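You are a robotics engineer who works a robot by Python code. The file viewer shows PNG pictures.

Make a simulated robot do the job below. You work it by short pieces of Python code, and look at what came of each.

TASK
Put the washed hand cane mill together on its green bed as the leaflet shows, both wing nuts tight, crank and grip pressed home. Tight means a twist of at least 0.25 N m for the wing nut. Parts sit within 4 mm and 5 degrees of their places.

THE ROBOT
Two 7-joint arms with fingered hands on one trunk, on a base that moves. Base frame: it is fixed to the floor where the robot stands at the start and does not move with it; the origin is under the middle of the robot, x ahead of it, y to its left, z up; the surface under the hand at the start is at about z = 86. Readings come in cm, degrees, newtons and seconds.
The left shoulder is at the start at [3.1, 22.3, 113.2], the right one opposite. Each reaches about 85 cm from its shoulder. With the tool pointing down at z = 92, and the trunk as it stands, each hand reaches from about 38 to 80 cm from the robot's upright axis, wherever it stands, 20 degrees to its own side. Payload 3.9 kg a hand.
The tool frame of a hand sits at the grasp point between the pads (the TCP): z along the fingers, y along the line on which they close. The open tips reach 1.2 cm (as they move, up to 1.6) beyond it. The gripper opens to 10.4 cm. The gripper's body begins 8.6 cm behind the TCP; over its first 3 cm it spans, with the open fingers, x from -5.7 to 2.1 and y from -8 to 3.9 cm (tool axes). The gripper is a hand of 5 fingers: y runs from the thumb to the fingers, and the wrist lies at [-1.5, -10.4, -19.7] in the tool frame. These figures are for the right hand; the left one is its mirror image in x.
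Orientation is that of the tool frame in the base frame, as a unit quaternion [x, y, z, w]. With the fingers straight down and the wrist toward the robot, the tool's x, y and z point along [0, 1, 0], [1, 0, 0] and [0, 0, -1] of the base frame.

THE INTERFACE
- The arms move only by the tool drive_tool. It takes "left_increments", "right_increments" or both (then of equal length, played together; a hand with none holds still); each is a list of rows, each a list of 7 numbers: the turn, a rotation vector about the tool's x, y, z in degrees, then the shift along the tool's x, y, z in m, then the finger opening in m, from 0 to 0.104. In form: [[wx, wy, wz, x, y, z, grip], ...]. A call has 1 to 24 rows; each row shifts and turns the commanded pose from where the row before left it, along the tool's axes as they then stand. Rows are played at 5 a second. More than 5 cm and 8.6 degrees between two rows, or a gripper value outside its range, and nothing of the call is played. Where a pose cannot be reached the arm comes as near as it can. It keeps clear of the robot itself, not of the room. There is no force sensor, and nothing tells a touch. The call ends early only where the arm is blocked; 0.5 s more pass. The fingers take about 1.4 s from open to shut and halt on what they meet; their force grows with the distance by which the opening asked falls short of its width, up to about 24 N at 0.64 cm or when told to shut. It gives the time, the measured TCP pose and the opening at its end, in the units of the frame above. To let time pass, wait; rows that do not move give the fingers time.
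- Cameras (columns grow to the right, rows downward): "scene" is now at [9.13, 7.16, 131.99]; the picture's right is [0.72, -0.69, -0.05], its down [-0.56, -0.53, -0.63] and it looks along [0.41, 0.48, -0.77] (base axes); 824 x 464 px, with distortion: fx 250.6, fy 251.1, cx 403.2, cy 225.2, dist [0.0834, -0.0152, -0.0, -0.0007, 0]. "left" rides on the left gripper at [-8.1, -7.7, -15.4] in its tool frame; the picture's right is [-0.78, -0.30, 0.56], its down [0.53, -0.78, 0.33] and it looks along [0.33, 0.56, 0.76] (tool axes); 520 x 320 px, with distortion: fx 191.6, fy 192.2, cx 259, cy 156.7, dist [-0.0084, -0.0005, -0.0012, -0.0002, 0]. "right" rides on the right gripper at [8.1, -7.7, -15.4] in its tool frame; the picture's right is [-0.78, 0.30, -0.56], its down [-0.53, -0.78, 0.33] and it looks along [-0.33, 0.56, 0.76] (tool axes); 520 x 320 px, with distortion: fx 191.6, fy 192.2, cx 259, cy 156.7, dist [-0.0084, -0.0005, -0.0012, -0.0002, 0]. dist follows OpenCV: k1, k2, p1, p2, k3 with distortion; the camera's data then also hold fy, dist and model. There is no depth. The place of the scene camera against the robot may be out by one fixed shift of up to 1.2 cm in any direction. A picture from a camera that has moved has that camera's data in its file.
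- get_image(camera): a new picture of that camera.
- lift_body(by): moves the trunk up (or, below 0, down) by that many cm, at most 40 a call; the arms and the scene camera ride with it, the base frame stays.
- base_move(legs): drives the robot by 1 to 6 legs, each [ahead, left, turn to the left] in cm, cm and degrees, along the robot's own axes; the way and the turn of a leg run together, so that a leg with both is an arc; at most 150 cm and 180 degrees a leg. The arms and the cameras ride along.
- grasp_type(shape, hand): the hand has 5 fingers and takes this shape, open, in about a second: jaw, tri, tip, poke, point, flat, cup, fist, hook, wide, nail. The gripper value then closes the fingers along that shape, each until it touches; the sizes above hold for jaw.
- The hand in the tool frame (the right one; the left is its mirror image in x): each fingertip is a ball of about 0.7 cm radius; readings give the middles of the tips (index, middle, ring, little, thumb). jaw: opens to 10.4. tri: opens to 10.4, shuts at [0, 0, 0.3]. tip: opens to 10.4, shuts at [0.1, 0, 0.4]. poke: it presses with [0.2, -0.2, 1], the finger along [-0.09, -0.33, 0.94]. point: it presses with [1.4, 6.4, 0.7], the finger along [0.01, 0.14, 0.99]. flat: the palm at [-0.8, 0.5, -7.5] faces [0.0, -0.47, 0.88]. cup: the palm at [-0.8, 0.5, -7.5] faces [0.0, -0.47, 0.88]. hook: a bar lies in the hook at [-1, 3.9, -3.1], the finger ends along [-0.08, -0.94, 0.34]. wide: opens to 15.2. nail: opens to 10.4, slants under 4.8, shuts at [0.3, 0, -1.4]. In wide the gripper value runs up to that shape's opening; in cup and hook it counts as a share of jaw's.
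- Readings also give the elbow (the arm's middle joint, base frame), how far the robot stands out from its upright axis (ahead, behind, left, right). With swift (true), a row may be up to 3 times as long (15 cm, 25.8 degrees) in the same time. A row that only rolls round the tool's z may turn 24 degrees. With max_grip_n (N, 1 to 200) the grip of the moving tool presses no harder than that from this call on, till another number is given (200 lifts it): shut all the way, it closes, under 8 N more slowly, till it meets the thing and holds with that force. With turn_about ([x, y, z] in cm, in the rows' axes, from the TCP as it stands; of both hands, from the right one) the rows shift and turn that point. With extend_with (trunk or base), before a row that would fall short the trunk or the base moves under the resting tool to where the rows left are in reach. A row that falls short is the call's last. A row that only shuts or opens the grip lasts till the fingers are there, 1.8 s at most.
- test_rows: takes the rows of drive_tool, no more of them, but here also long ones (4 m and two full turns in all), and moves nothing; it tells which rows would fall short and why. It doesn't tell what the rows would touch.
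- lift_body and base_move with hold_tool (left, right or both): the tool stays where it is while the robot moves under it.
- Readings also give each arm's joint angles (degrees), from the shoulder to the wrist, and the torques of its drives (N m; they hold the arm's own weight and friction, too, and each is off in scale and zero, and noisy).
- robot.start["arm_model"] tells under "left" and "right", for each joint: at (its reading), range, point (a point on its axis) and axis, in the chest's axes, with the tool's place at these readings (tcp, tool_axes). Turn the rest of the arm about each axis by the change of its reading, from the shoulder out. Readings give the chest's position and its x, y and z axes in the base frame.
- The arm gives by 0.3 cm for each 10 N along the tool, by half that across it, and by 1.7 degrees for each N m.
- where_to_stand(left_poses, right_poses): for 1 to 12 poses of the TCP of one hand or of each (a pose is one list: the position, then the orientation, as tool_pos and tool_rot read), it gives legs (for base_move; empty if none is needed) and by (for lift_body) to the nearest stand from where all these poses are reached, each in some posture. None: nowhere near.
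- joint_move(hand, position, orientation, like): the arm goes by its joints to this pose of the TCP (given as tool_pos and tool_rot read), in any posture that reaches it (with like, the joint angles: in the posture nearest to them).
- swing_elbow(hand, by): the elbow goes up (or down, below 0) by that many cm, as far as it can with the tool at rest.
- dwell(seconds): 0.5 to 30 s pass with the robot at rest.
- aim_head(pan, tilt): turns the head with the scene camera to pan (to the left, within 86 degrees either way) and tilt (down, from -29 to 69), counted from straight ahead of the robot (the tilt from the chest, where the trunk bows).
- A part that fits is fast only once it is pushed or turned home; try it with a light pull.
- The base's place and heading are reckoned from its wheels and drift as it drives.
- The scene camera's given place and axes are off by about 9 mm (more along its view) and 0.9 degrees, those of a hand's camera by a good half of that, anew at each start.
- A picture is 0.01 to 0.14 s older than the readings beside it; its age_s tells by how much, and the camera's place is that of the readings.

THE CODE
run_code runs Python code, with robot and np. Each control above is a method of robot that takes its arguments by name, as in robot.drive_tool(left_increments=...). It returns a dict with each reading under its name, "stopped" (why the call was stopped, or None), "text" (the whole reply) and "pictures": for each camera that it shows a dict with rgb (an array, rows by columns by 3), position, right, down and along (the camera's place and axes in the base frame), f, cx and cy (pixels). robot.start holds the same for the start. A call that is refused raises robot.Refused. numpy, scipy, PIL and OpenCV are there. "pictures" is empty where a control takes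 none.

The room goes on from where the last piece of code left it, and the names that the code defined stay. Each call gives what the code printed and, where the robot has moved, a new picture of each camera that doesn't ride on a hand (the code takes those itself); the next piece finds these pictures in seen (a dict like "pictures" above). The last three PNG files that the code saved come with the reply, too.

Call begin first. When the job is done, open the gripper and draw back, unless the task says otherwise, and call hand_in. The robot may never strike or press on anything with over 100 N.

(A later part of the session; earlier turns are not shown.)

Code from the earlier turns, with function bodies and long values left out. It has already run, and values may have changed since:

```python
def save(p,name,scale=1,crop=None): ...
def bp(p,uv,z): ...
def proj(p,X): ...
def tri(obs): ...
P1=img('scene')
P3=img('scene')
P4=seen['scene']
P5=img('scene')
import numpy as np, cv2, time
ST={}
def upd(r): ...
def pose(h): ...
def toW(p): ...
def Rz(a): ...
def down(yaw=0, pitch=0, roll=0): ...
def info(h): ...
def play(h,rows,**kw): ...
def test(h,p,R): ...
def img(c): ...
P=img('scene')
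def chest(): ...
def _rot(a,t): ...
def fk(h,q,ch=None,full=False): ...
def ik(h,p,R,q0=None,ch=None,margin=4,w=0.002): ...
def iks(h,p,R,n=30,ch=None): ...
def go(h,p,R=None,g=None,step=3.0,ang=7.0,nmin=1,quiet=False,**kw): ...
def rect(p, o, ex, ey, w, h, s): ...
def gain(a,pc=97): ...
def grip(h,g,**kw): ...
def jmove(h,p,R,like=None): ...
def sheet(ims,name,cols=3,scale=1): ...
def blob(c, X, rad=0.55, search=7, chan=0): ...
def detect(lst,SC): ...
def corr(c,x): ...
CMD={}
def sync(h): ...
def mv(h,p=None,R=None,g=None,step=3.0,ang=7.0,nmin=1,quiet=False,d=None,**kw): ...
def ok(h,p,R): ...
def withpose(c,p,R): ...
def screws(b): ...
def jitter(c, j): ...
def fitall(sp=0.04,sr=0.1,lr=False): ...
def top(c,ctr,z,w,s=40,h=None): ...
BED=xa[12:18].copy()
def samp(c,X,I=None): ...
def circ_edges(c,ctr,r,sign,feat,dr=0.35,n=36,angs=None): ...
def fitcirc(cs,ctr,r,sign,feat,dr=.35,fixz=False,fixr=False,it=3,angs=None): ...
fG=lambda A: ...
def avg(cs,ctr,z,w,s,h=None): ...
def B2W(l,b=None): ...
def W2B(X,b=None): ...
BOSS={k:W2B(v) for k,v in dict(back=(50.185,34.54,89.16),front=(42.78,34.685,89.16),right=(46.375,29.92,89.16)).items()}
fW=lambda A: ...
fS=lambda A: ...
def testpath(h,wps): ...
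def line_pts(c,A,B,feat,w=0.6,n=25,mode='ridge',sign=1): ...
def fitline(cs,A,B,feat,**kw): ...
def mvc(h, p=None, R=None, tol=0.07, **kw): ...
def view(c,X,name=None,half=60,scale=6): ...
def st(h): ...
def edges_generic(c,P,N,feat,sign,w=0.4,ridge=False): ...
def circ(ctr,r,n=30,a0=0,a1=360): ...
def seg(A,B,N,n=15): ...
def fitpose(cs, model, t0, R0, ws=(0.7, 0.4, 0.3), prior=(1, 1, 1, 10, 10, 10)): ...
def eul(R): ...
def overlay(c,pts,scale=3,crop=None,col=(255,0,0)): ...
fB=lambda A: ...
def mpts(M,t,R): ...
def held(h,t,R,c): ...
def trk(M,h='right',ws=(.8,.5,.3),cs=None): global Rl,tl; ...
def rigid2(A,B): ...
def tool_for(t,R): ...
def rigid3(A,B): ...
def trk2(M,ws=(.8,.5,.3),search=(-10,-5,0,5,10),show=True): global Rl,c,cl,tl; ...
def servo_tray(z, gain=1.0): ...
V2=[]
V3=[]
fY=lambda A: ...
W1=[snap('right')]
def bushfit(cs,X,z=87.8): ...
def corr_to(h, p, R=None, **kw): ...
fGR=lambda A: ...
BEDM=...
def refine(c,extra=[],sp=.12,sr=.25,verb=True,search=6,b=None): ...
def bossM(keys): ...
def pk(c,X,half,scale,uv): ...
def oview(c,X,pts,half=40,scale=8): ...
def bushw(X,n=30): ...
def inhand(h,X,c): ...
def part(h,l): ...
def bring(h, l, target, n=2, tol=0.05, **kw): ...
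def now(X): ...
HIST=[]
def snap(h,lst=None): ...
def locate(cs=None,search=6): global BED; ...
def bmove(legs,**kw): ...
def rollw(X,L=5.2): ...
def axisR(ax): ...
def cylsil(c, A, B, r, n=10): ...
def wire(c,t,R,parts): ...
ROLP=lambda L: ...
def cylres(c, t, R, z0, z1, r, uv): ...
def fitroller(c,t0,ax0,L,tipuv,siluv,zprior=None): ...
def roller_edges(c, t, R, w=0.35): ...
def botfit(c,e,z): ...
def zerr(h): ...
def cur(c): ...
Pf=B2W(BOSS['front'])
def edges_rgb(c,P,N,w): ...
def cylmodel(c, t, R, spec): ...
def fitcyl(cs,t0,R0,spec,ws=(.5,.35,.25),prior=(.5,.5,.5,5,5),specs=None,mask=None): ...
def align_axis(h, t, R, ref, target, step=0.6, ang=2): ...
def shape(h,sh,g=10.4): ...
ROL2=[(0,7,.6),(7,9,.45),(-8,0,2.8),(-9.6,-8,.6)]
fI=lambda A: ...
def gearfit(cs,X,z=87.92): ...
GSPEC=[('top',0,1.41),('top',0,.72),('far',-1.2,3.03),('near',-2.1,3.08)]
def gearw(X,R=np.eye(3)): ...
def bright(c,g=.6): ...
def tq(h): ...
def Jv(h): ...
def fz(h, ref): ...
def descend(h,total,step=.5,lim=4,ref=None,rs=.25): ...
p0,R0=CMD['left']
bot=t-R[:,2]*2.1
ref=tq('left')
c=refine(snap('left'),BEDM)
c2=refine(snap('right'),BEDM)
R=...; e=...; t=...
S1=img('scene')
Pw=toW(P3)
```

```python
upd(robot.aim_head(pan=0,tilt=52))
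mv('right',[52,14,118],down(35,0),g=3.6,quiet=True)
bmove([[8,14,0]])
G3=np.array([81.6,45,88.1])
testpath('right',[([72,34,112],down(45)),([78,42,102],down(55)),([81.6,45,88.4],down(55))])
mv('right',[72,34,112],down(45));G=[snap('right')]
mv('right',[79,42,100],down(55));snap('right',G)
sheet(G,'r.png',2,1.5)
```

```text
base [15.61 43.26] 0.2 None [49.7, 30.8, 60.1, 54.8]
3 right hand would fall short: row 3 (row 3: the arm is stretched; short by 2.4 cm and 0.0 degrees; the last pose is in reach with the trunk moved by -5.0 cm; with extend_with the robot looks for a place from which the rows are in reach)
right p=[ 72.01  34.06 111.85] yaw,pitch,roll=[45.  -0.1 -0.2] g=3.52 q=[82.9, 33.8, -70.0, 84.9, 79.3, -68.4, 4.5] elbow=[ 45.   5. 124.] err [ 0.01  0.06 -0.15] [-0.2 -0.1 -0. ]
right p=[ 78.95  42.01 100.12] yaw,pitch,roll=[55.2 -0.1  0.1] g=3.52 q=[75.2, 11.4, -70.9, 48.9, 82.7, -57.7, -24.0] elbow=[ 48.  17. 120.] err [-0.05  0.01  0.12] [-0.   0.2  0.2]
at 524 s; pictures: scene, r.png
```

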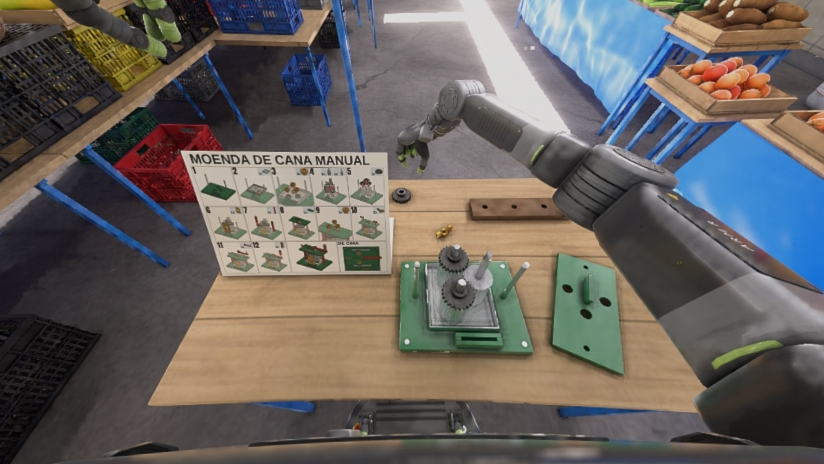

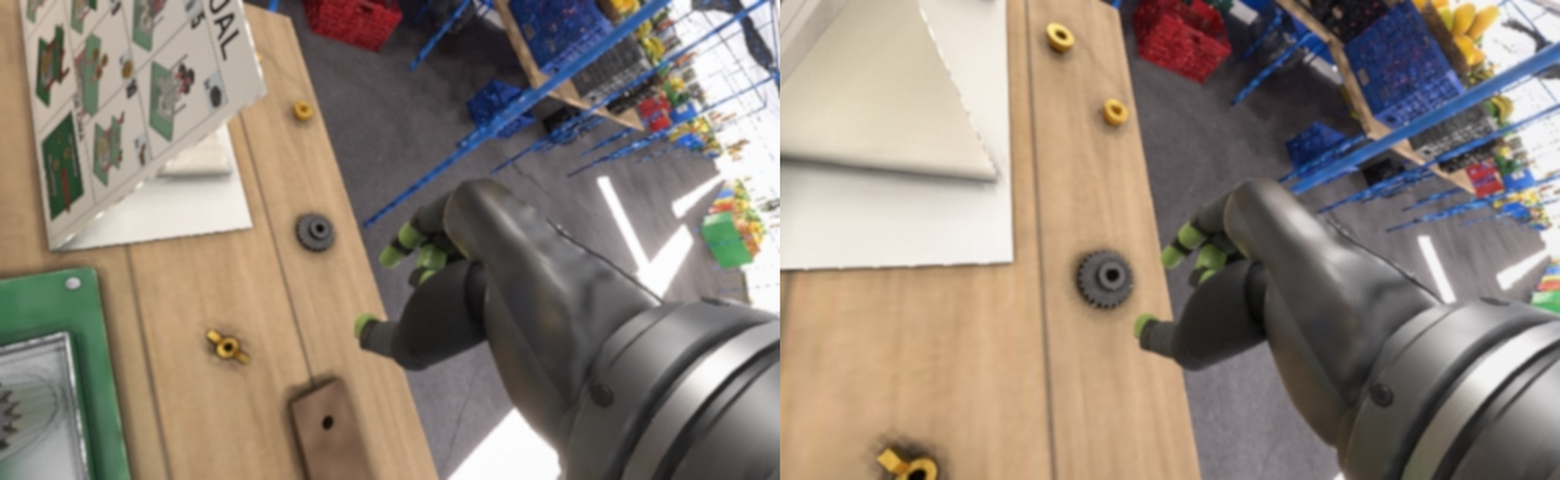

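```python
X,e=tri([(G[0],(318/1.5,228/1.5)),(G[1],((1111-780)/1.5,275/1.5))]);print(X,e)
X=gearfit(G,X,88.1)
print('B5',tri([(G[0],(301/1.5,108/1.5)),(G[1],((1116-780)/1.5,109/1.5))]),'B6',bp(G[1],((1061-780)/1.5,34/1.5),87.8))
shape('right','tri',3.6)
bmove([[4,0,0]],hold_tool='right');print(info('right'))
print(ok('right',[X[0],X[1],88.3],down(50)))
```

```text
[80.11 44.94 90.01] [array([0.75, 0.02]), array([-1.12, -0.19])]
(array([79.75, 44.82, 88.1 ,  1.84]), np.float64(0.10115277471419148))
B5 (array([85.92, 68.73, 86.56]), [array([ 0.95, -0.11]), array([-1.24, -0.01])]) B6 [79.18 77.53 87.8 ]
base [19.69 43.54] 0.7 None [65.8, 30.9, 60.1, 38.6]
right p=[ 79.    42.12 100.02] yaw,pitch,roll=[55.2 -0.1 -0. ] g=3.56 q=[74.6, 18.9, -74.6, 65.9, 79.8, -56.8, -12.2] elbow=[ 51.  13. 119.]
True
at 529 s; pictures: scene
```

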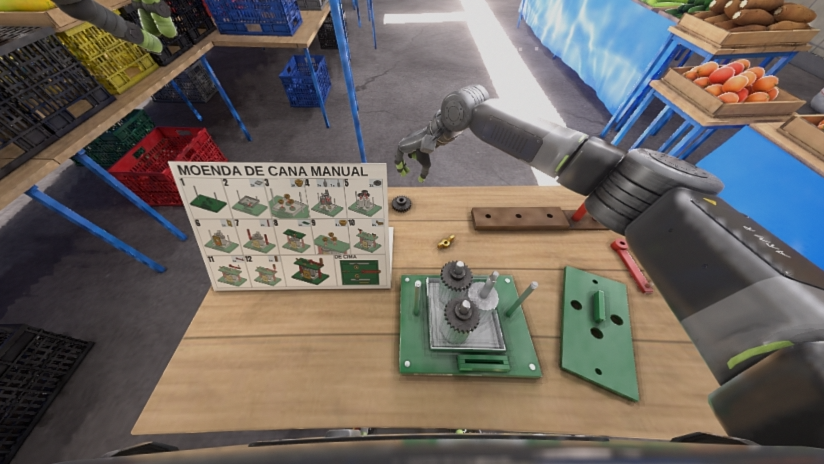

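```python
X=bp(G[1],((1111-780)/1.5,275/1.5),88.1);print(X)
mv('right',[X[0],X[1],93],down(55));c=snap('right');X=gearfit([bright(c)],X,88.05)
A=[oview(bright(c),X,[gearw(X)],45,6)]
bring('right',np.zeros(3),np.r_[X[:2],89.3],step=1.0)
c=snap('right');X=gearfit([bright(c)],X,88.05);ref=tq('right')
mv('right',d=np.r_[(X-pose('right')[0])[:2]*.7,0],quiet=True)
descend('right',1.6,.2,lim=2,ref=ref);st('right')
c=snap('right');X=gearfit([bright(c)],X,pose('right')[0][2]-.25);sheet(A+[oview(bright(c),X,[gearw(X)],45,6)],'r.png',2)
```

```text
[81.17 45.26 88.1 ]
right p=[80.95 45.27 92.92] yaw,pitch,roll=[55.2 -0.1  0.2] g=3.56 q=[69.7, 8.3, -74.1, 48.3, 79.7, -50.8, -21.8] elbow=[ 52.  19. 116.] err [-0.22  0.01 -0.08] [0.  0.3 0.2]
(array([81.27, 45.38, 88.05,  1.43]), np.float64(0.0387541745335902))
at [81.3  45.41 89.14] off [ 0.03  0.03 -0.16]
(array([81.3 , 45.39, 88.05,  1.42]), np.float64(0.015455012684804093))
  z=89.01 lag=0.08 F=0.2 g=3.56
  z=88.82 lag=0.09 F=0.3 g=3.56
  z=88.58 lag=0.05 F=0.2 g=3.56
  z=88.31 lag=-0.02 F=0.0 g=3.56
  z=88.26 lag=0.13 F=2.4 g=3.56
right p=[81.38 45.27 88.26] yaw,pitch,roll=[55.1  0.  -0.1] g=3.56 q=[65.9, 4.7, -72.7, 39.9, 80.4, -47.1, -29.0] elbow=[ 51.  21. 114.] tips [[0.7, 2.46, 0.42], [-0.9, 2.46, 0.4], [-2.53, -0.68, -5.54], [-3.66, -0.83, -6.2], [0.0, -2.57, 0.26]] tq [13.29, -1.25, 3.02, 2.37, 0.23, 0.38, -0.15]
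(array([81.28, 45.46, 88.01,  1.44]), np.float64(0.01712268494047109))
at 536 s; pictures: scene, r.png
```

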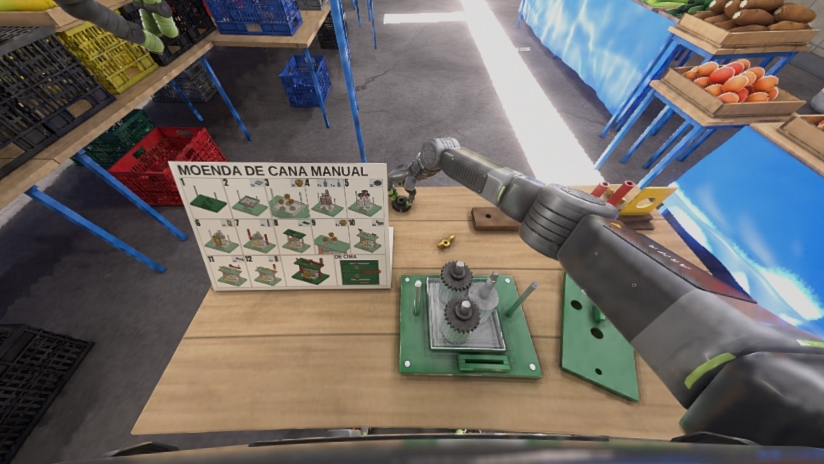

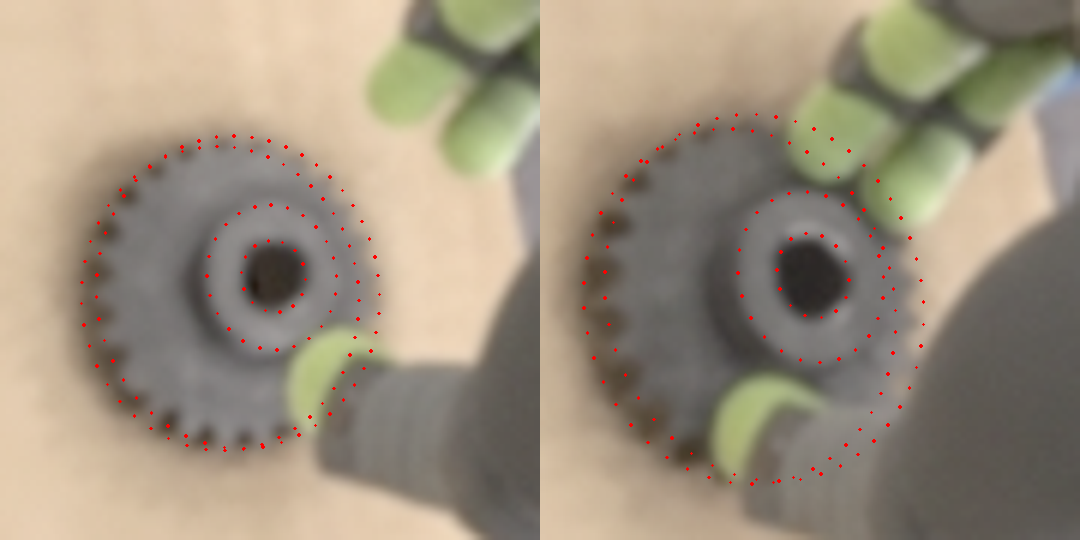

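```python
mv('right',d=[-.05,.1,.22],quiet=True)
grip('right',0,max_grip_n=14);upd(robot.dwell(seconds=1.5));st('right')
mv('right',d=[0,0,2.5],step=.5,quiet=True);st('right')
assert 1.8<ST['right_grip_width']<2.5
mv('right',[80,41,104],down(55),step=2,quiet=True)
mv('right',[66,38,118],down(20),step=2.5)
bmove([[-12,-15,0]])
mv('left',[46,56,122],down(-30,10),quiet=True)
mv('left',[46,56,114],down(-45,15))
snap('left');snap('right');locate(search=14)
mv('right',[48,28,113],down(10));snap('left');snap('right');locate()
sheet([overlay(k,screws(BED),1.5) for k in HIST[-2:]],'r.png',2)
```

```text
right p=[81.18 45.46 88.4 ] yaw,pitch,roll=[55.1 -0.1 -0. ] g=1.92 q=[65.9, 4.9, -72.9, 40.7, 80.0, -47.2, -28.1] elbow=[ 51.  21. 114.] tips [[0.88, 1.64, 0.37], [-0.92, 1.51, 0.3], [-2.46, -0.54, -6.45], [-3.78, -0.59, -7.11], [0.06, -2.05, 0.3]] tq [15.19, -0.97, 3.74, 2.72, 0.21, 0.53, 0.0]
right p=[81.14 45.46 90.91] yaw,pitch,roll=[55.1 -0.1 -0. ] g=1.82 q=[68.5, 7.2, -74.9, 45.5, 80.5, -48.7, -23.9] elbow=[ 51.  19. 115.] tips [[0.91, 1.45, 0.44], [-0.89, 1.53, 0.42], [-2.47, -0.43, -6.6], [-3.78, -0.59, -7.11], [-0.09, -1.99, 0.33]] tq [15.96, -1.25, 4.95, 2.63, 0.4, 0.58, -0.06]
right p=[ 66.04  37.91 118.07] yaw,pitch,roll=[19.8  0.1  0.3] g=1.82 q=[91.2, 33.4, -71.3, 110.8, 66.8, -87.0, 55.5] elbow=[ 49.   5. 128.] err [ 0.04 -0.09  0.07] [ 0.3 -0.  -0.2]
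base [ 7.7  28.64] 0.3 None [52.0, 30.6, 60.0, 45.7]
left p=[ 45.88  56.01 113.87] yaw,pitch,roll=[-44.8  15.3   0.2] g=0.65 q=[62.3, 89.5, -55.7, 125.5, 104.1, -44.1, -13.4] elbow=[ 10.  84. 127.] err [-0.12  0.01 -0.13] [-0.1 -0.3  0.2]
locate 2 views 6 marks [45.48 32.53 87.99 -0.96 23.97 17.67] res 0.26
right p=[ 47.92  28.03 112.77] yaw,pitch,roll=[ 9.9 -0.   0. ] g=1.78 q=[88.1, 24.0, -77.0, 120.7, 57.4, -97.5, 81.1] elbow=[ 40.  -5. 126.] err [-0.08  0.03 -0.23] [ 0.   0.  -0.1]
locate 4 views 12 marks [45.47 32.53 88.   -0.94 23.97 17.67] res 0.27
at 551 s; pictures: scene, r.png
```

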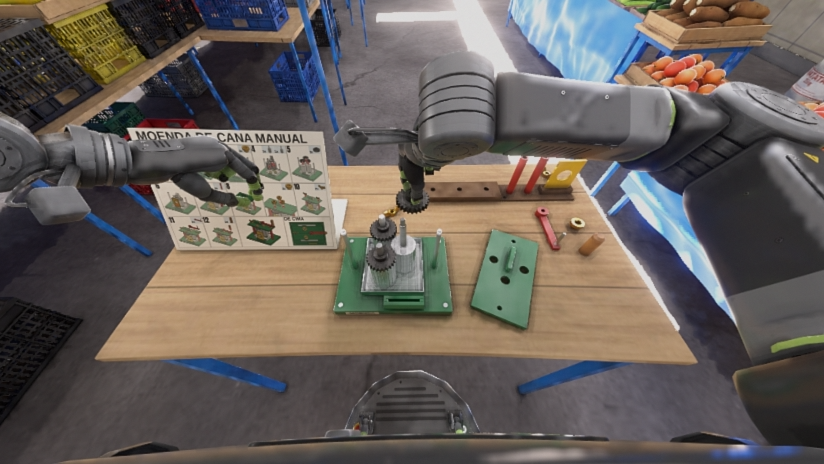

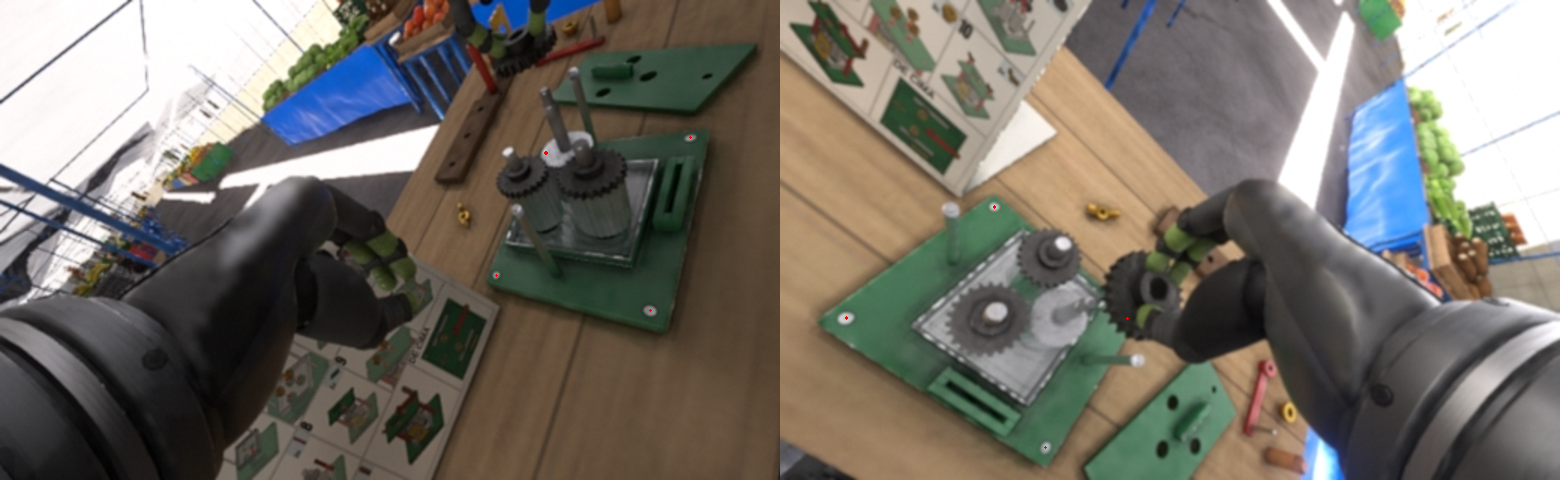

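```python
Pb=B2W(BOSS['back']);Pf=B2W(BOSS['front']);Pr=B2W(BOSS['right'])
c=refine(HIST[-1],BEDM);cl=refine(HIST[-2],BEDM)
ts,Rs,e=fitcyl([c,cl],np.r_[Pr[:2],98.2],np.eye(3),[('sil',.5,6.3,.6),('sil',7.3,8.7,.45),('top',0,2.79)],ws=(.3,.2),prior=(.1,.1,.05,1,1));tip=ts+Rs[:,2]*9;print(ts,Rs[:,2],e,'tip',tip,Pr)
t,R,e=fitcyl([bright(c),bright(cl)],c['tp']-[0,0,.3],np.eye(3),GSPEC,ws=(.35,.25,.2),prior=(.3,.3,.3,3,3));print(t,R[:,2],e);tl,Rl=held('right',t,R,c);print(tl)
sheet([oview(bright(c),t-[0,0,5],[gearw(t,R),wire(c,ts,Rs,ROL2[:2])],60,6),oview(bright(cl),t-[0,0,5],[gearw(t,R),wire(cl,ts,Rs,ROL2[:2])],60,6),gain(top(c,Pr+[0,2.5,0],99.4,16,45))],'r.png',3)
```

```text
refine right 3 screws [ 0.01  0.05 -0.04 -0.1  -0.02 -0.05] res [0.1 0.2 0.1]
 refine left 3 screws [ 0.04 -0.15 -0.06  0.01  0.07  0.07] res [0.4 0.2 0.6]
[46.26 29.96 98.14] [-0.    0.02  1.  ] ([71, 68], np.float64(0.52)) tip [ 46.24  30.1  107.14] [46.29 30.   89.15]
[ 47.94  27.96 112.45] [-0.02  0.01  1.  ] ([90, 89], np.float64(0.41))
[-0.07  0.01  0.32]
at 551 s; pictures: none, as the robot has not moved
```

```python
sheet([oview(bright(c),t-[0,0,5],[gearw(t,R),wire(c,ts,Rs,ROL2[:2])],60,6),oview(bright(cl),t-[0,0,5],[gearw(t,R),wire(cl,ts,Rs,ROL2[:2])],60,6),gain(top(c,Pr+[0,2.5,0],99.4,16,45))],'r.png',2)
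```

```text
at 551 s; pictures: r.png
```

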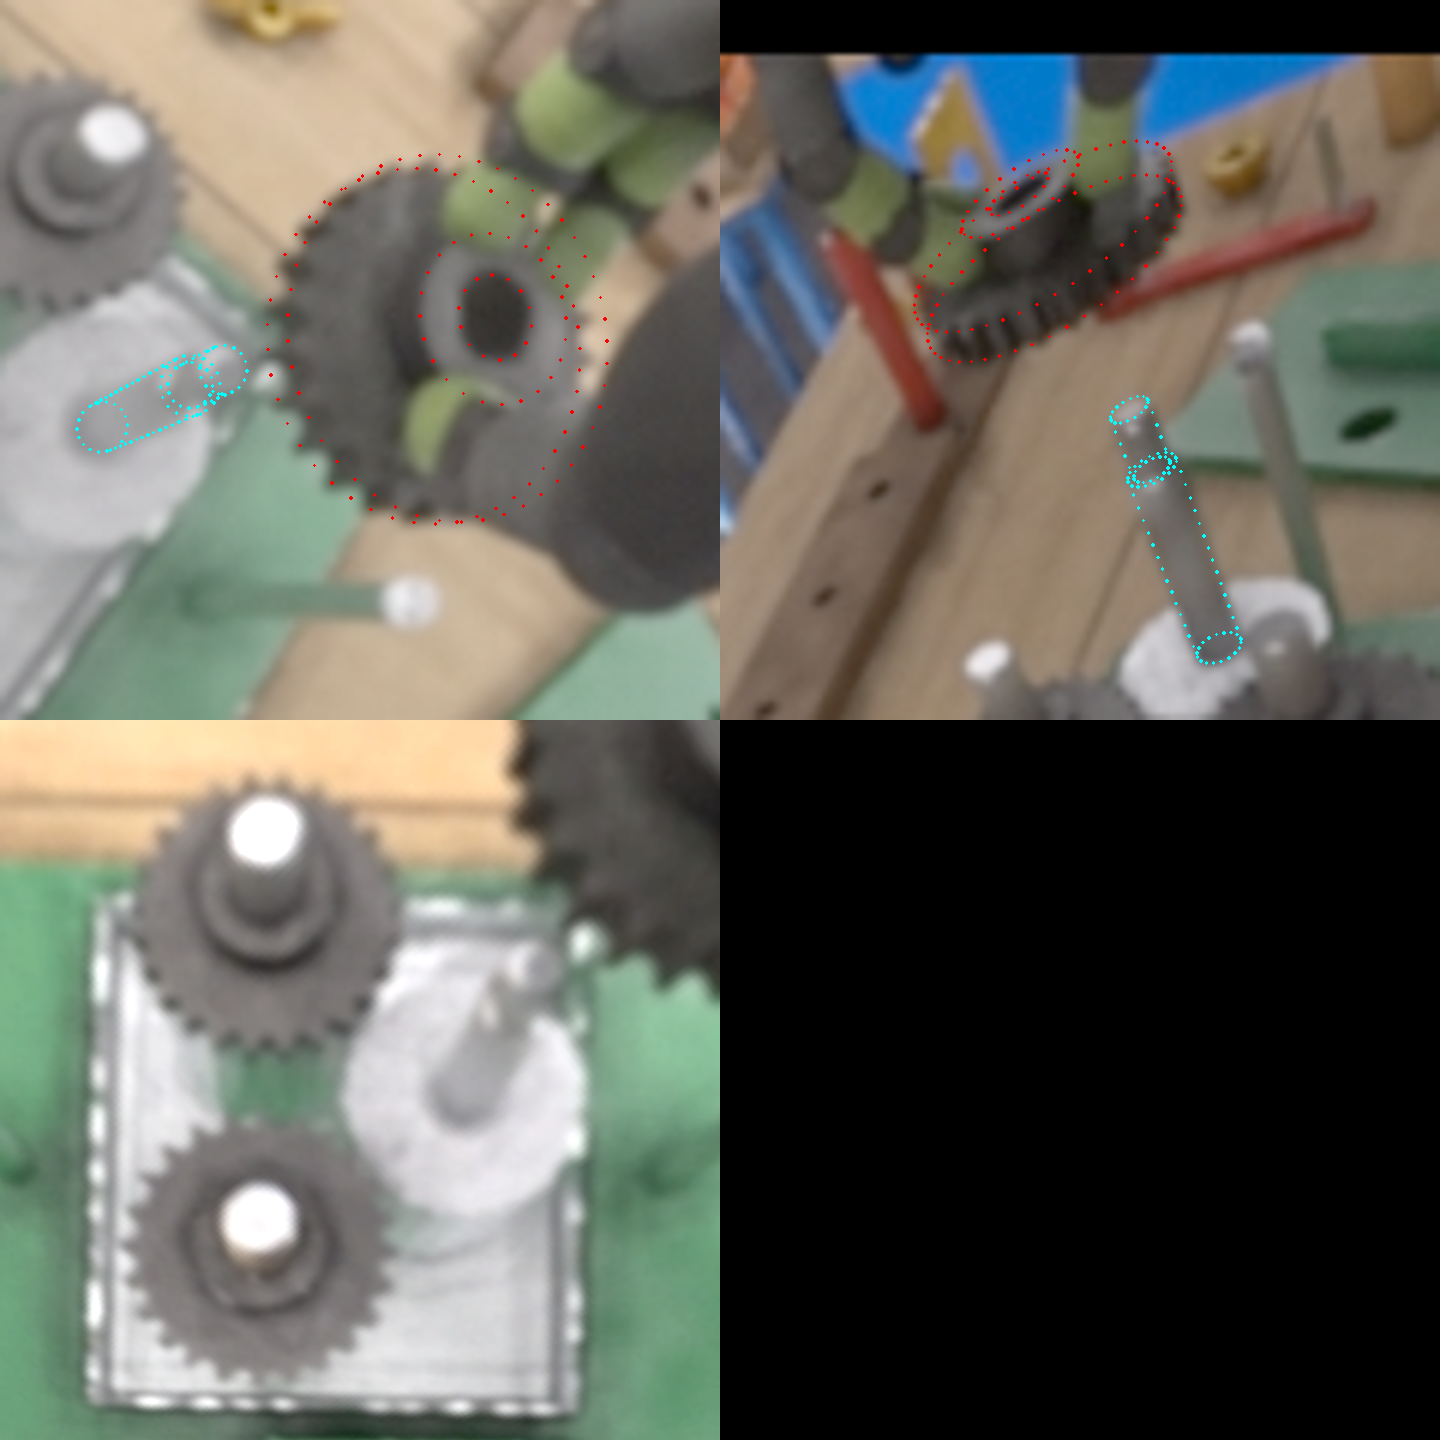

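```python
bot=t-R[:,2]*2.1
align_axis('right',t,axisR(R[:,2]*[.5,.5,1]),bot,np.r_[tip[:2]*.6+Pr[:2]*.4,107.8],step=1)
c=refine(snap('right'),BEDM);cl=refine(snap('left'),BEDM)
t,R,e=fitcyl([bright(c),bright(cl)],*cur(c),GSPEC,ws=(.35,.25,.2),prior=(.3,.3,.3,3,3));bot=t-R[:,2]*2.1;print(t,R[:,2],e,bot)
mv('right',d=np.r_[(tip*.6+Pr*.4-bot)[:2]*.7,0],quiet=True)
ref=tq('right');F=descend('right',7.6,.6,ref=ref,lim=3.5,rs=.3)
if F<3.5: F=descend('right',2.4,.3,ref=ref,lim=3.5)
c=refine(snap('right'),BEDM);cl=refine(snap('left'),BEDM);t,R=cur(c)
sheet([oview(bright(c),t,[gearw(t,R)],60,6),oview(bright(cl),t,[gearw(t,R)],45,8)],'r.png',2)
```

```text
right p=[ 46.24  30.19 110.31] yaw,pitch,roll=[10.2 -0.7  0. ] g=1.78 q=[85.6, 20.2, -79.7, 121.6, 54.1, -98.5, 85.4] elbow=[ 40.  -3. 125.] err [-0.07  0.09 -0.14] [-0.3  0.1  0.2]
 refine right 3 screws [ 0.04 -0.1   0.04 -0.24 -0.19 -0.06] res [0.1 0.2 0. ]
 refine left 3 screws [ 0.03 -0.21 -0.07  0.04  0.05  0.1 ] res [0.5 0.3 0.6]
[ 46.19  30.1  109.96] [ 0.02 -0.01  1.  ] ([88, 91], np.float64(0.39)) [ 46.14  30.12 107.86]
  z=109.70 lag=0.01 F=0.5 g=1.78
  z=109.08 lag=-0.01 F=0.3 g=1.78
  z=108.45 lag=-0.04 F=-0.4 g=1.78
  z=107.94 lag=0.05 F=0.1 g=1.78
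  z=107.24 lag=-0.05 F=-0.5 g=1.78
  z=106.58 lag=-0.11 F=0.3 g=1.78
  z=106.09 lag=-0.00 F=0.1 g=1.78
  z=105.56 lag=0.07 F=0.1 g=1.78
  z=104.88 lag=-0.01 F=0.0 g=1.78
  z=104.27 lag=-0.02 F=0.7 g=1.78
  z=103.69 lag=-0.00 F=0.0 g=1.78
  z=103.08 lag=-0.01 F=0.8 g=1.78
  z=102.67 lag=-0.02 F=0.6 g=1.78
  z=102.32 lag=-0.05 F=0.2 g=1.78
  z=102.01 lag=-0.06 F=0.4 g=1.78
  z=101.74 lag=-0.03 F=0.4 g=1.78
  z=101.38 lag=-0.09 F=0.8 g=1.78
  z=101.11 lag=-0.06 F=0.3 g=1.78
  z=100.87 lag=-0.00 F=1.0 g=1.78
  z=100.77 lag=0.20 F=4.2 g=1.79
 refine right 2 screws [-0.05  0.08  0.05 -0.18  0.03  0.16] res [0.1 0.3]
 refine left 3 screws [-0.   -0.18 -0.08  0.03  0.05  0.21] res [0.4 0.  0.4]
at 567 s; pictures: scene, r.png
```

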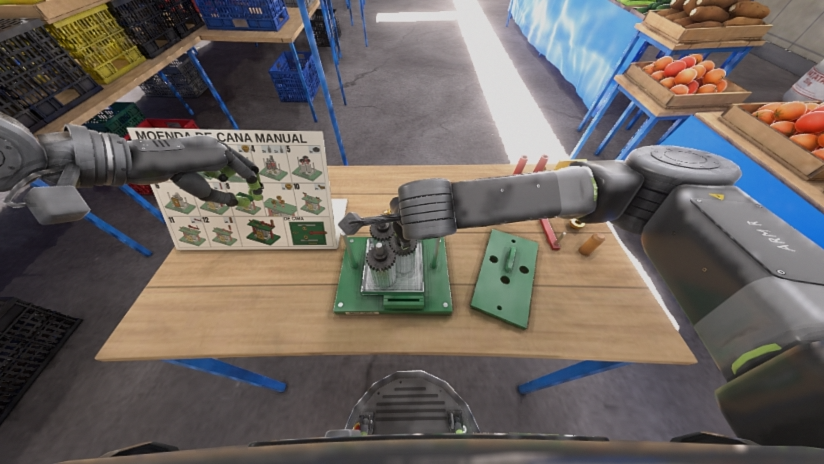

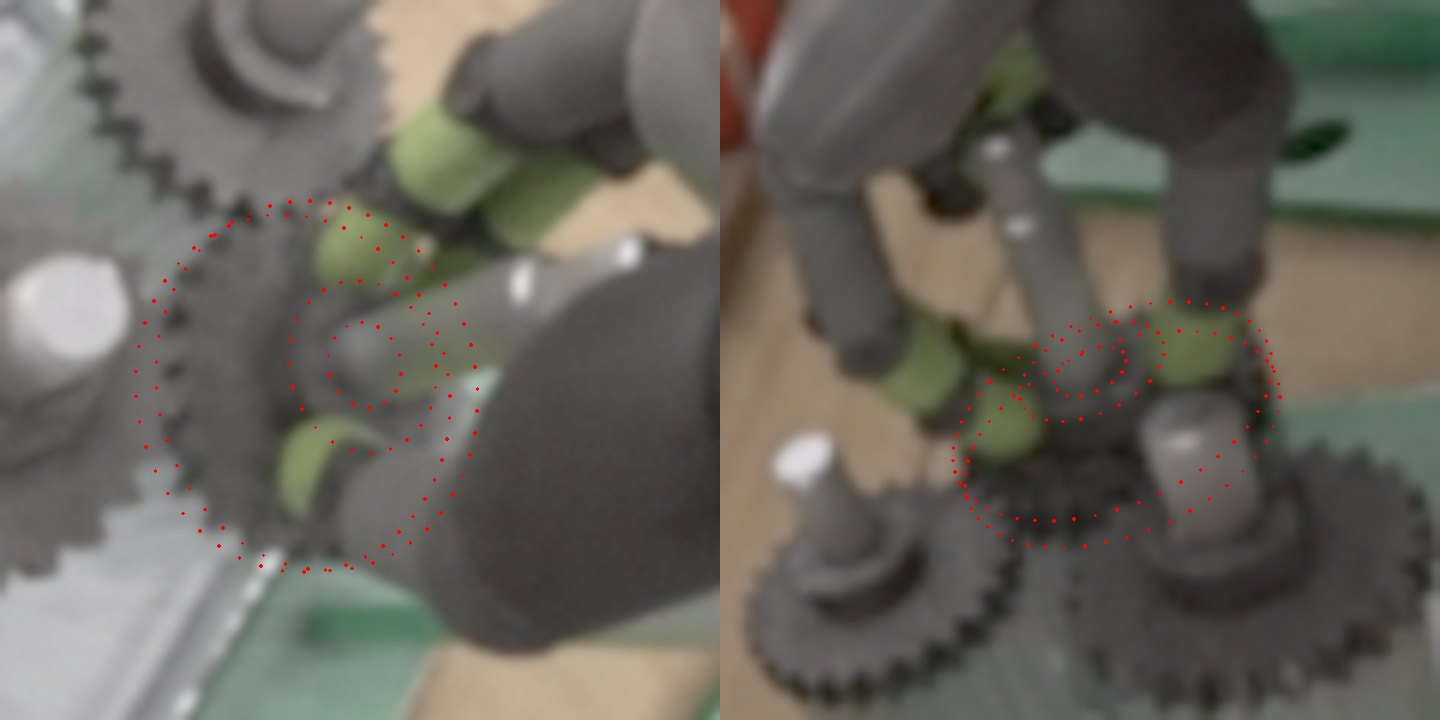

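```python
mv('right',d=[0,0,.15],quiet=True)
grip('right',3.4)
mv('right',d=[0,0,11],step=1.5,quiet=True)
c=refine(snap('right'),BEDM);cl=refine(snap('left'),BEDM)
for P_ in(Pr,Pf,Pb):
    t,R,e=fitcyl([bright(c),bright(cl)],np.r_[P_[:2],100.45],np.eye(3),[GSPEC[0]],ws=(.3,.2),prior=(.3,.3,.5,1,1));print('gear',t,R[:,2],e)
save(view(bright(cl),Pr+[0,2,10],half=55,scale=7),'l.png')
Y=[]
mv('right',[56,8,114],down(10),quiet=True)
for p,R in [([62,-14,108],down(0,0)),([68,-22,110],down(0,5)),([70,-12,112],down(-20,0)),([64,-24,102],down(0,20))]:
    if ok('right',p,R): mv('right',p,R); snap('right',Y)
sheet(Y,'r.png',2,1.5)
```

```text
refine right 3 screws [-0.04 -0.09 -0.08 -0.15 -0.23  0.01] res [0.3 0.3 0.2]
 refine left 3 screws [ 0.02 -0.09 -0.07  0.09  0.13  0.11] res [0.4 0.3 0.4]
gear [ 46.14  30.01 100.48] [-0.    0.06  1.  ] ([25, 26], np.float64(0.31))
gear [ 42.52  34.75 100.49] [0.   0.01 1.  ] ([28, 25], np.float64(0.24))
gear [ 50.03  34.6  100.54] [-0.06  0.    1.  ] ([26, 27], np.float64(0.33))
right p=[ 61.69 -14.21 107.84] yaw,pitch,roll=[0.2 0.3 0. ] g=3.34 q=[76.7, 69.6, -71.8, 89.4, 72.1, -60.5, 22.1] elbow=[ 22. -24. 125.] err [-0.31 -0.21 -0.16] [ 0.  -0.3  0.2]
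right p=[ 67.78 -22.05 109.7 ] yaw,pitch,roll=[ 0.4  4.9 -0.3] g=3.34 q=[78.3, 62.7, -67.5, 64.5, 79.5, -56.5, 0.3] elbow=[ 26. -22. 124.] err [-0.22 -0.05 -0.3 ] [-0.3  0.1  0.4]
right p=[ 69.95 -11.85 111.66] yaw,pitch,roll=[-20.2  -0.   -0.2] g=3.34 q=[85.4, 51.8, -73.9, 72.3, 59.4, -72.6, 41.5] elbow=[ 31. -18. 126.] err [-0.05  0.15 -0.34] [-0.2  0.1 -0.2]
right p=[ 63.71 -24.1  101.81] yaw,pitch,roll=[-0.1 20.  -0.2] g=3.34 q=[62.6, 77.3, -73.7, 80.6, 77.6, -22.0, 9.5] elbow=[ 18. -25. 123.] err [-0.29 -0.1  -0.19] [-0.2  0.  -0.2]
at 581 s; pictures: scene, l.png, r.png
```

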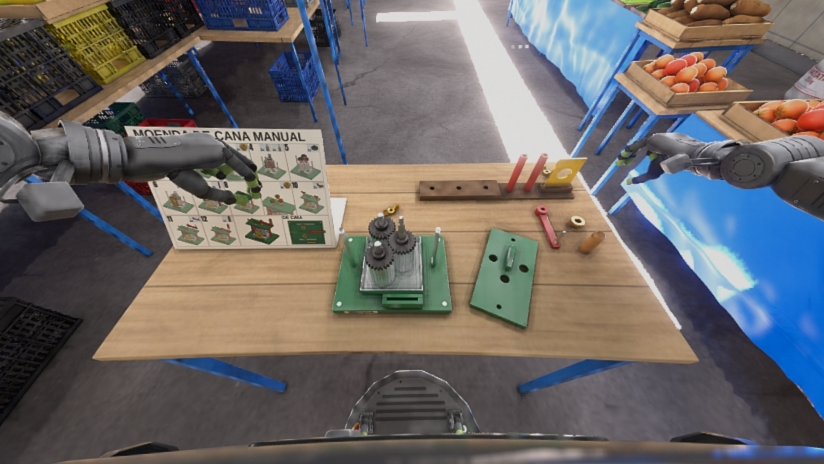

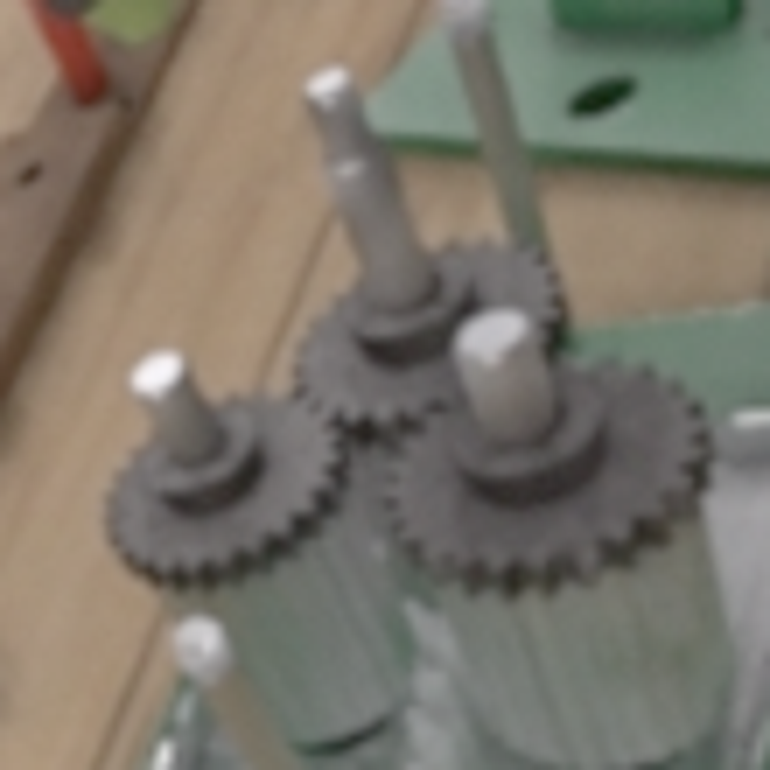

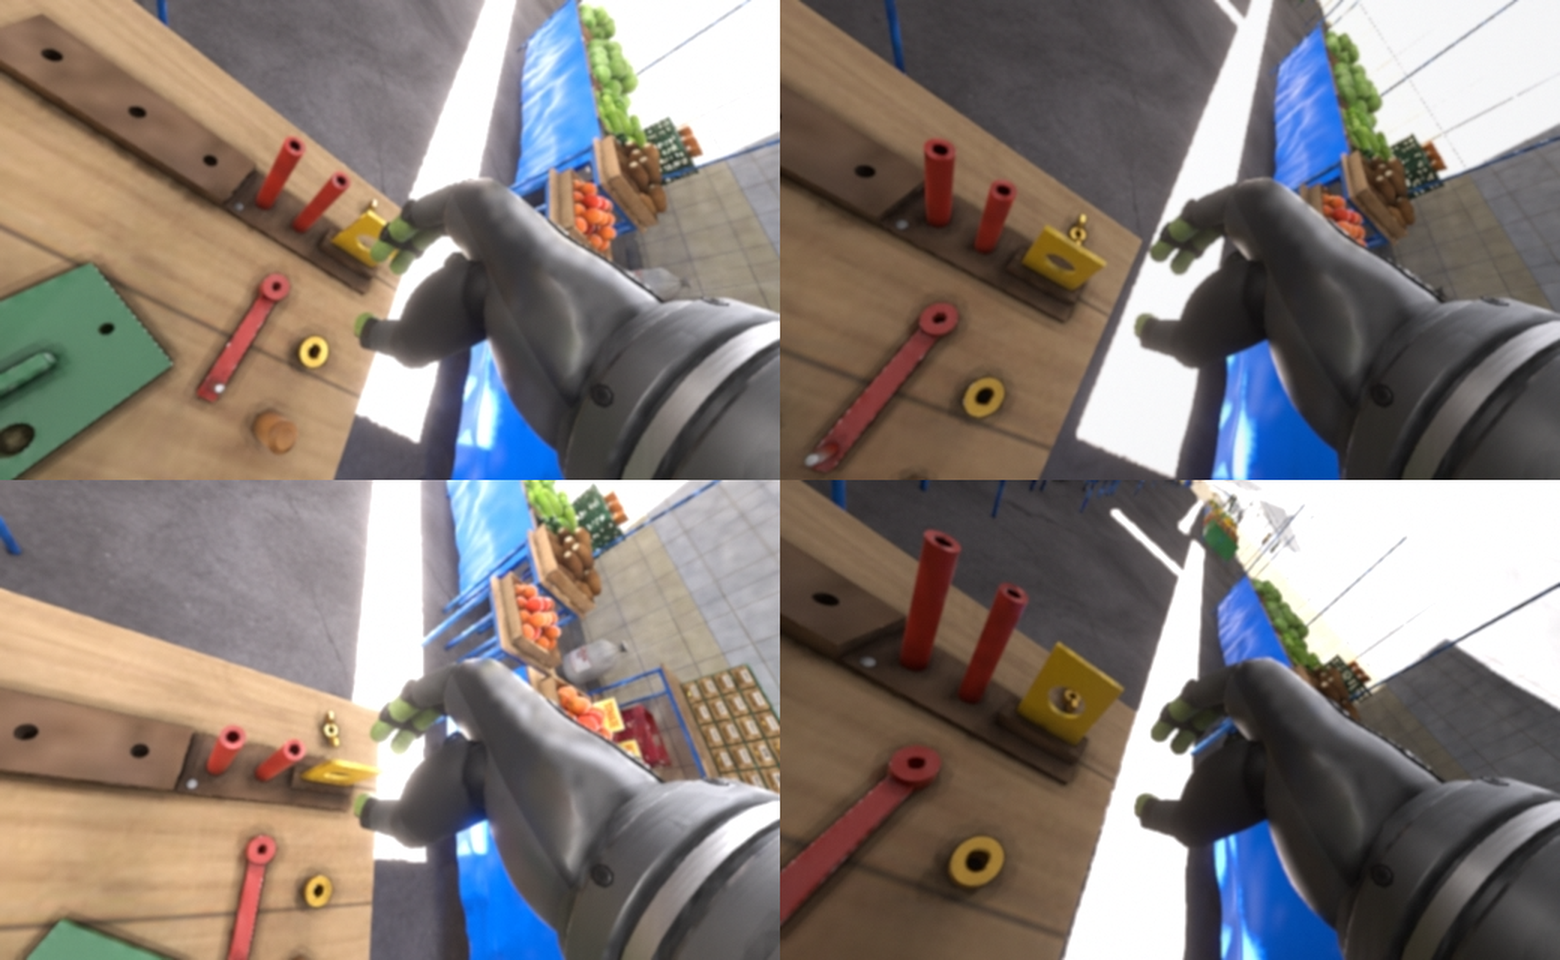

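```python
def q(i,x,y): return (Y[i],((x-780*(i%2))/1.5,(y-480*(i//2))/1.5))
print('Y TL',tri([q(1,1050,227),q(3,1059,644),q(2,337,760),q(0,368,209)]))
print('Y TR',tri([q(1,1103,262),q(3,1122,686)]))
T1,e=tri([q(0,294,146),q(1,940,150),q(2,233,736),q(3,942,541)]);T2,e=tri([q(0,340,180),q(1,1004,189),q(2,295,748),q(3,1013,593)])
fRd=lambda A:A[...,0]
T1=fitcirc(Y,T1,.55,1,fRd,dr=.25);T2=fitcirc(Y,T2,.55,1,fRd,dr=.25);print(T1,T2)
T1=T1[0][:3];T2=T2[0][:3]
print('WN2',tri([q(1,1078,233),q(2,331,730),q(3,1072,697)]))
print('crank hub',tri([q(0,274,287),q(1,939,318),q(2,260,850),q(3,916,763)]),'pin top',tri([q(0,220,387),q(1,813,461)]))
sheet([gain(rect(k,[73.5,-13,100],[0,-1,0],[0,0,-1],12,15,45)) for k in (Y[3],Y[1],toW(P4))],'r.png',3)
```

```text
Y TL (array([ 73.65, -14.34,  98.49]), [array([-1.62,  0.26]), array([ 0.92, -0.43]), array([-1.78, -0.83]), array([1.93, 1.31])])
Y TR (array([ 73.5 , -20.73,  98.59]), [array([0.17, 0.08]), array([-0.21, -0.09])])
(array([73.73, -4.05, 99.89,  0.47]), np.float64(0.0486819963712819)) (array([73.61, -9.52, 99.89,  0.47]), np.float64(0.04841623758581079))
WN2 (array([ 81.57, -18.15,  87.07]), [array([-0.7 ,  1.08]), array([ 0.3 , -0.79]), array([ 0.1 , -0.45])])
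crank hub (array([ 64.41, -10.72,  87.64]), [array([ 0.4 , -0.64]), array([-1.32,  0.86]), array([ 1.15, -1.09]), array([-1.71,  0.58])]) pin top (array([ 53.3 , -10.63,  91.91]), [array([-0.  ,  0.23]), array([ 0.1 , -0.39])])
at 581 s; pictures: r.png
```

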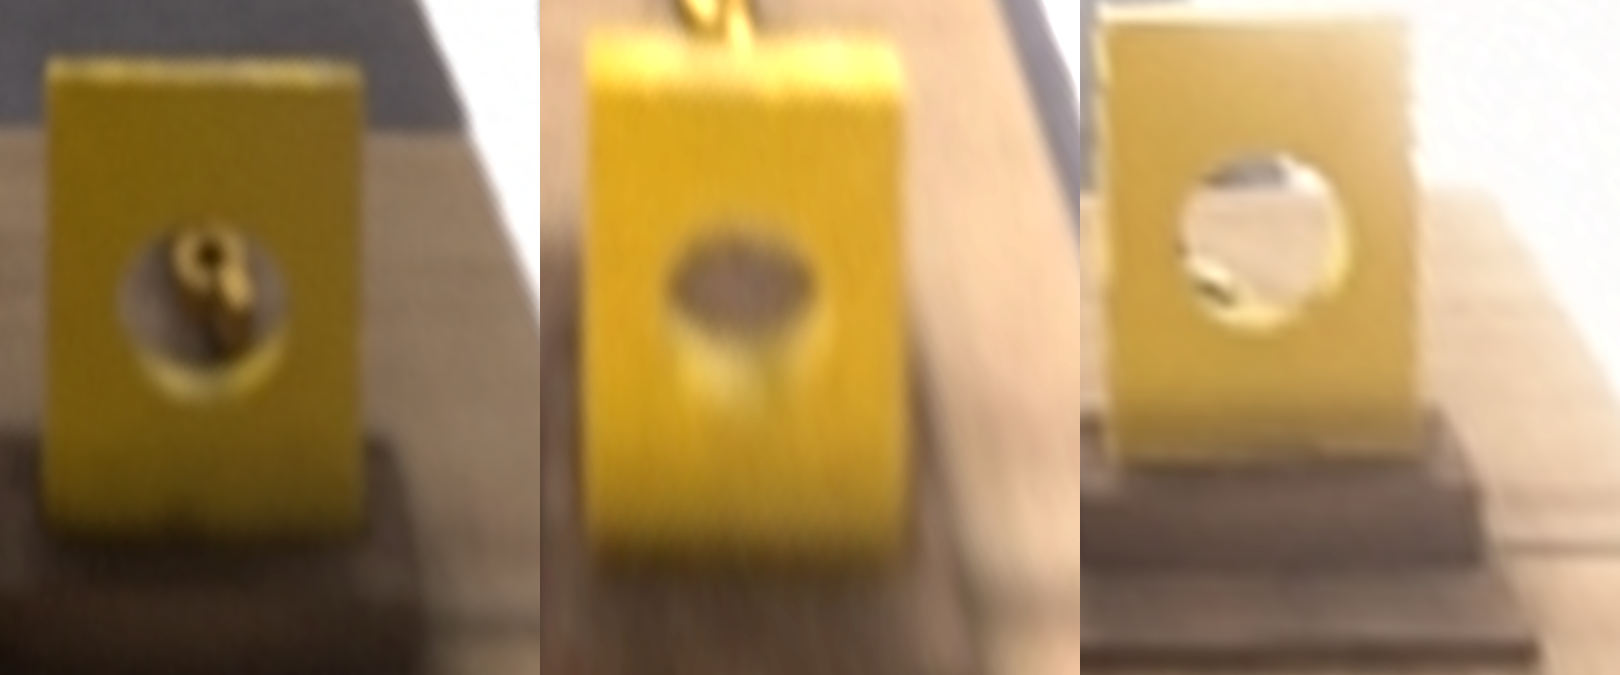

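```python
import inspect
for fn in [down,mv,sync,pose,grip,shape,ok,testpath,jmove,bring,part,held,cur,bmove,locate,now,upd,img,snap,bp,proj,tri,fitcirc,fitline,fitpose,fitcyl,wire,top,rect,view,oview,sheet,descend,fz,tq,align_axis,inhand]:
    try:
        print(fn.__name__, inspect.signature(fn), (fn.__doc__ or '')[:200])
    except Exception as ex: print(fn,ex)
cS=img('scene'); cR=snap('right',[]); cL=snap('left',[])
print(type(cS), cS.keys() if isinstance(cS,dict) else '')
print(type(cR))
```

```text
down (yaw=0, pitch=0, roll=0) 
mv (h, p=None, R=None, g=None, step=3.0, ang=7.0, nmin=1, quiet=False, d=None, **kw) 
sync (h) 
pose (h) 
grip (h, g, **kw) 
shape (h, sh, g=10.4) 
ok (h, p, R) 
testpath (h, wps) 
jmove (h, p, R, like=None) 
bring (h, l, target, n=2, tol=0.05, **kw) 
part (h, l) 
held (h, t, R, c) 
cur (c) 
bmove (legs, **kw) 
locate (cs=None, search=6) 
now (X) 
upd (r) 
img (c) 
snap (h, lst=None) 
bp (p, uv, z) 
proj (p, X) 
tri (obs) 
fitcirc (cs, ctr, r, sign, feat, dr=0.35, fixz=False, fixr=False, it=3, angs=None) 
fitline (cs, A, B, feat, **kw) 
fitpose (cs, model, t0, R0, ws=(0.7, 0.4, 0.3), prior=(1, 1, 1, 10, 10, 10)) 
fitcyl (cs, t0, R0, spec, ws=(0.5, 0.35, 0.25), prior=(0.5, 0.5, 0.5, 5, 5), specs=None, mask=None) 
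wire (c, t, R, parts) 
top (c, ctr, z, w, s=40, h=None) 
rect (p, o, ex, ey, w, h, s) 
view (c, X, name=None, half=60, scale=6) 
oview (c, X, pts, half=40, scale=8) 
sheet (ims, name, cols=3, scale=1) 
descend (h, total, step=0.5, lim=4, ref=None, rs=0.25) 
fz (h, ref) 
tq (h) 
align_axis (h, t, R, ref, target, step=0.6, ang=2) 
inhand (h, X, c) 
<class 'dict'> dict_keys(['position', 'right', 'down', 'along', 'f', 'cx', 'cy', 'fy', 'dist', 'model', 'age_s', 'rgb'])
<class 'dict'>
at 581 s; pictures: none, as the robot has not moved
```

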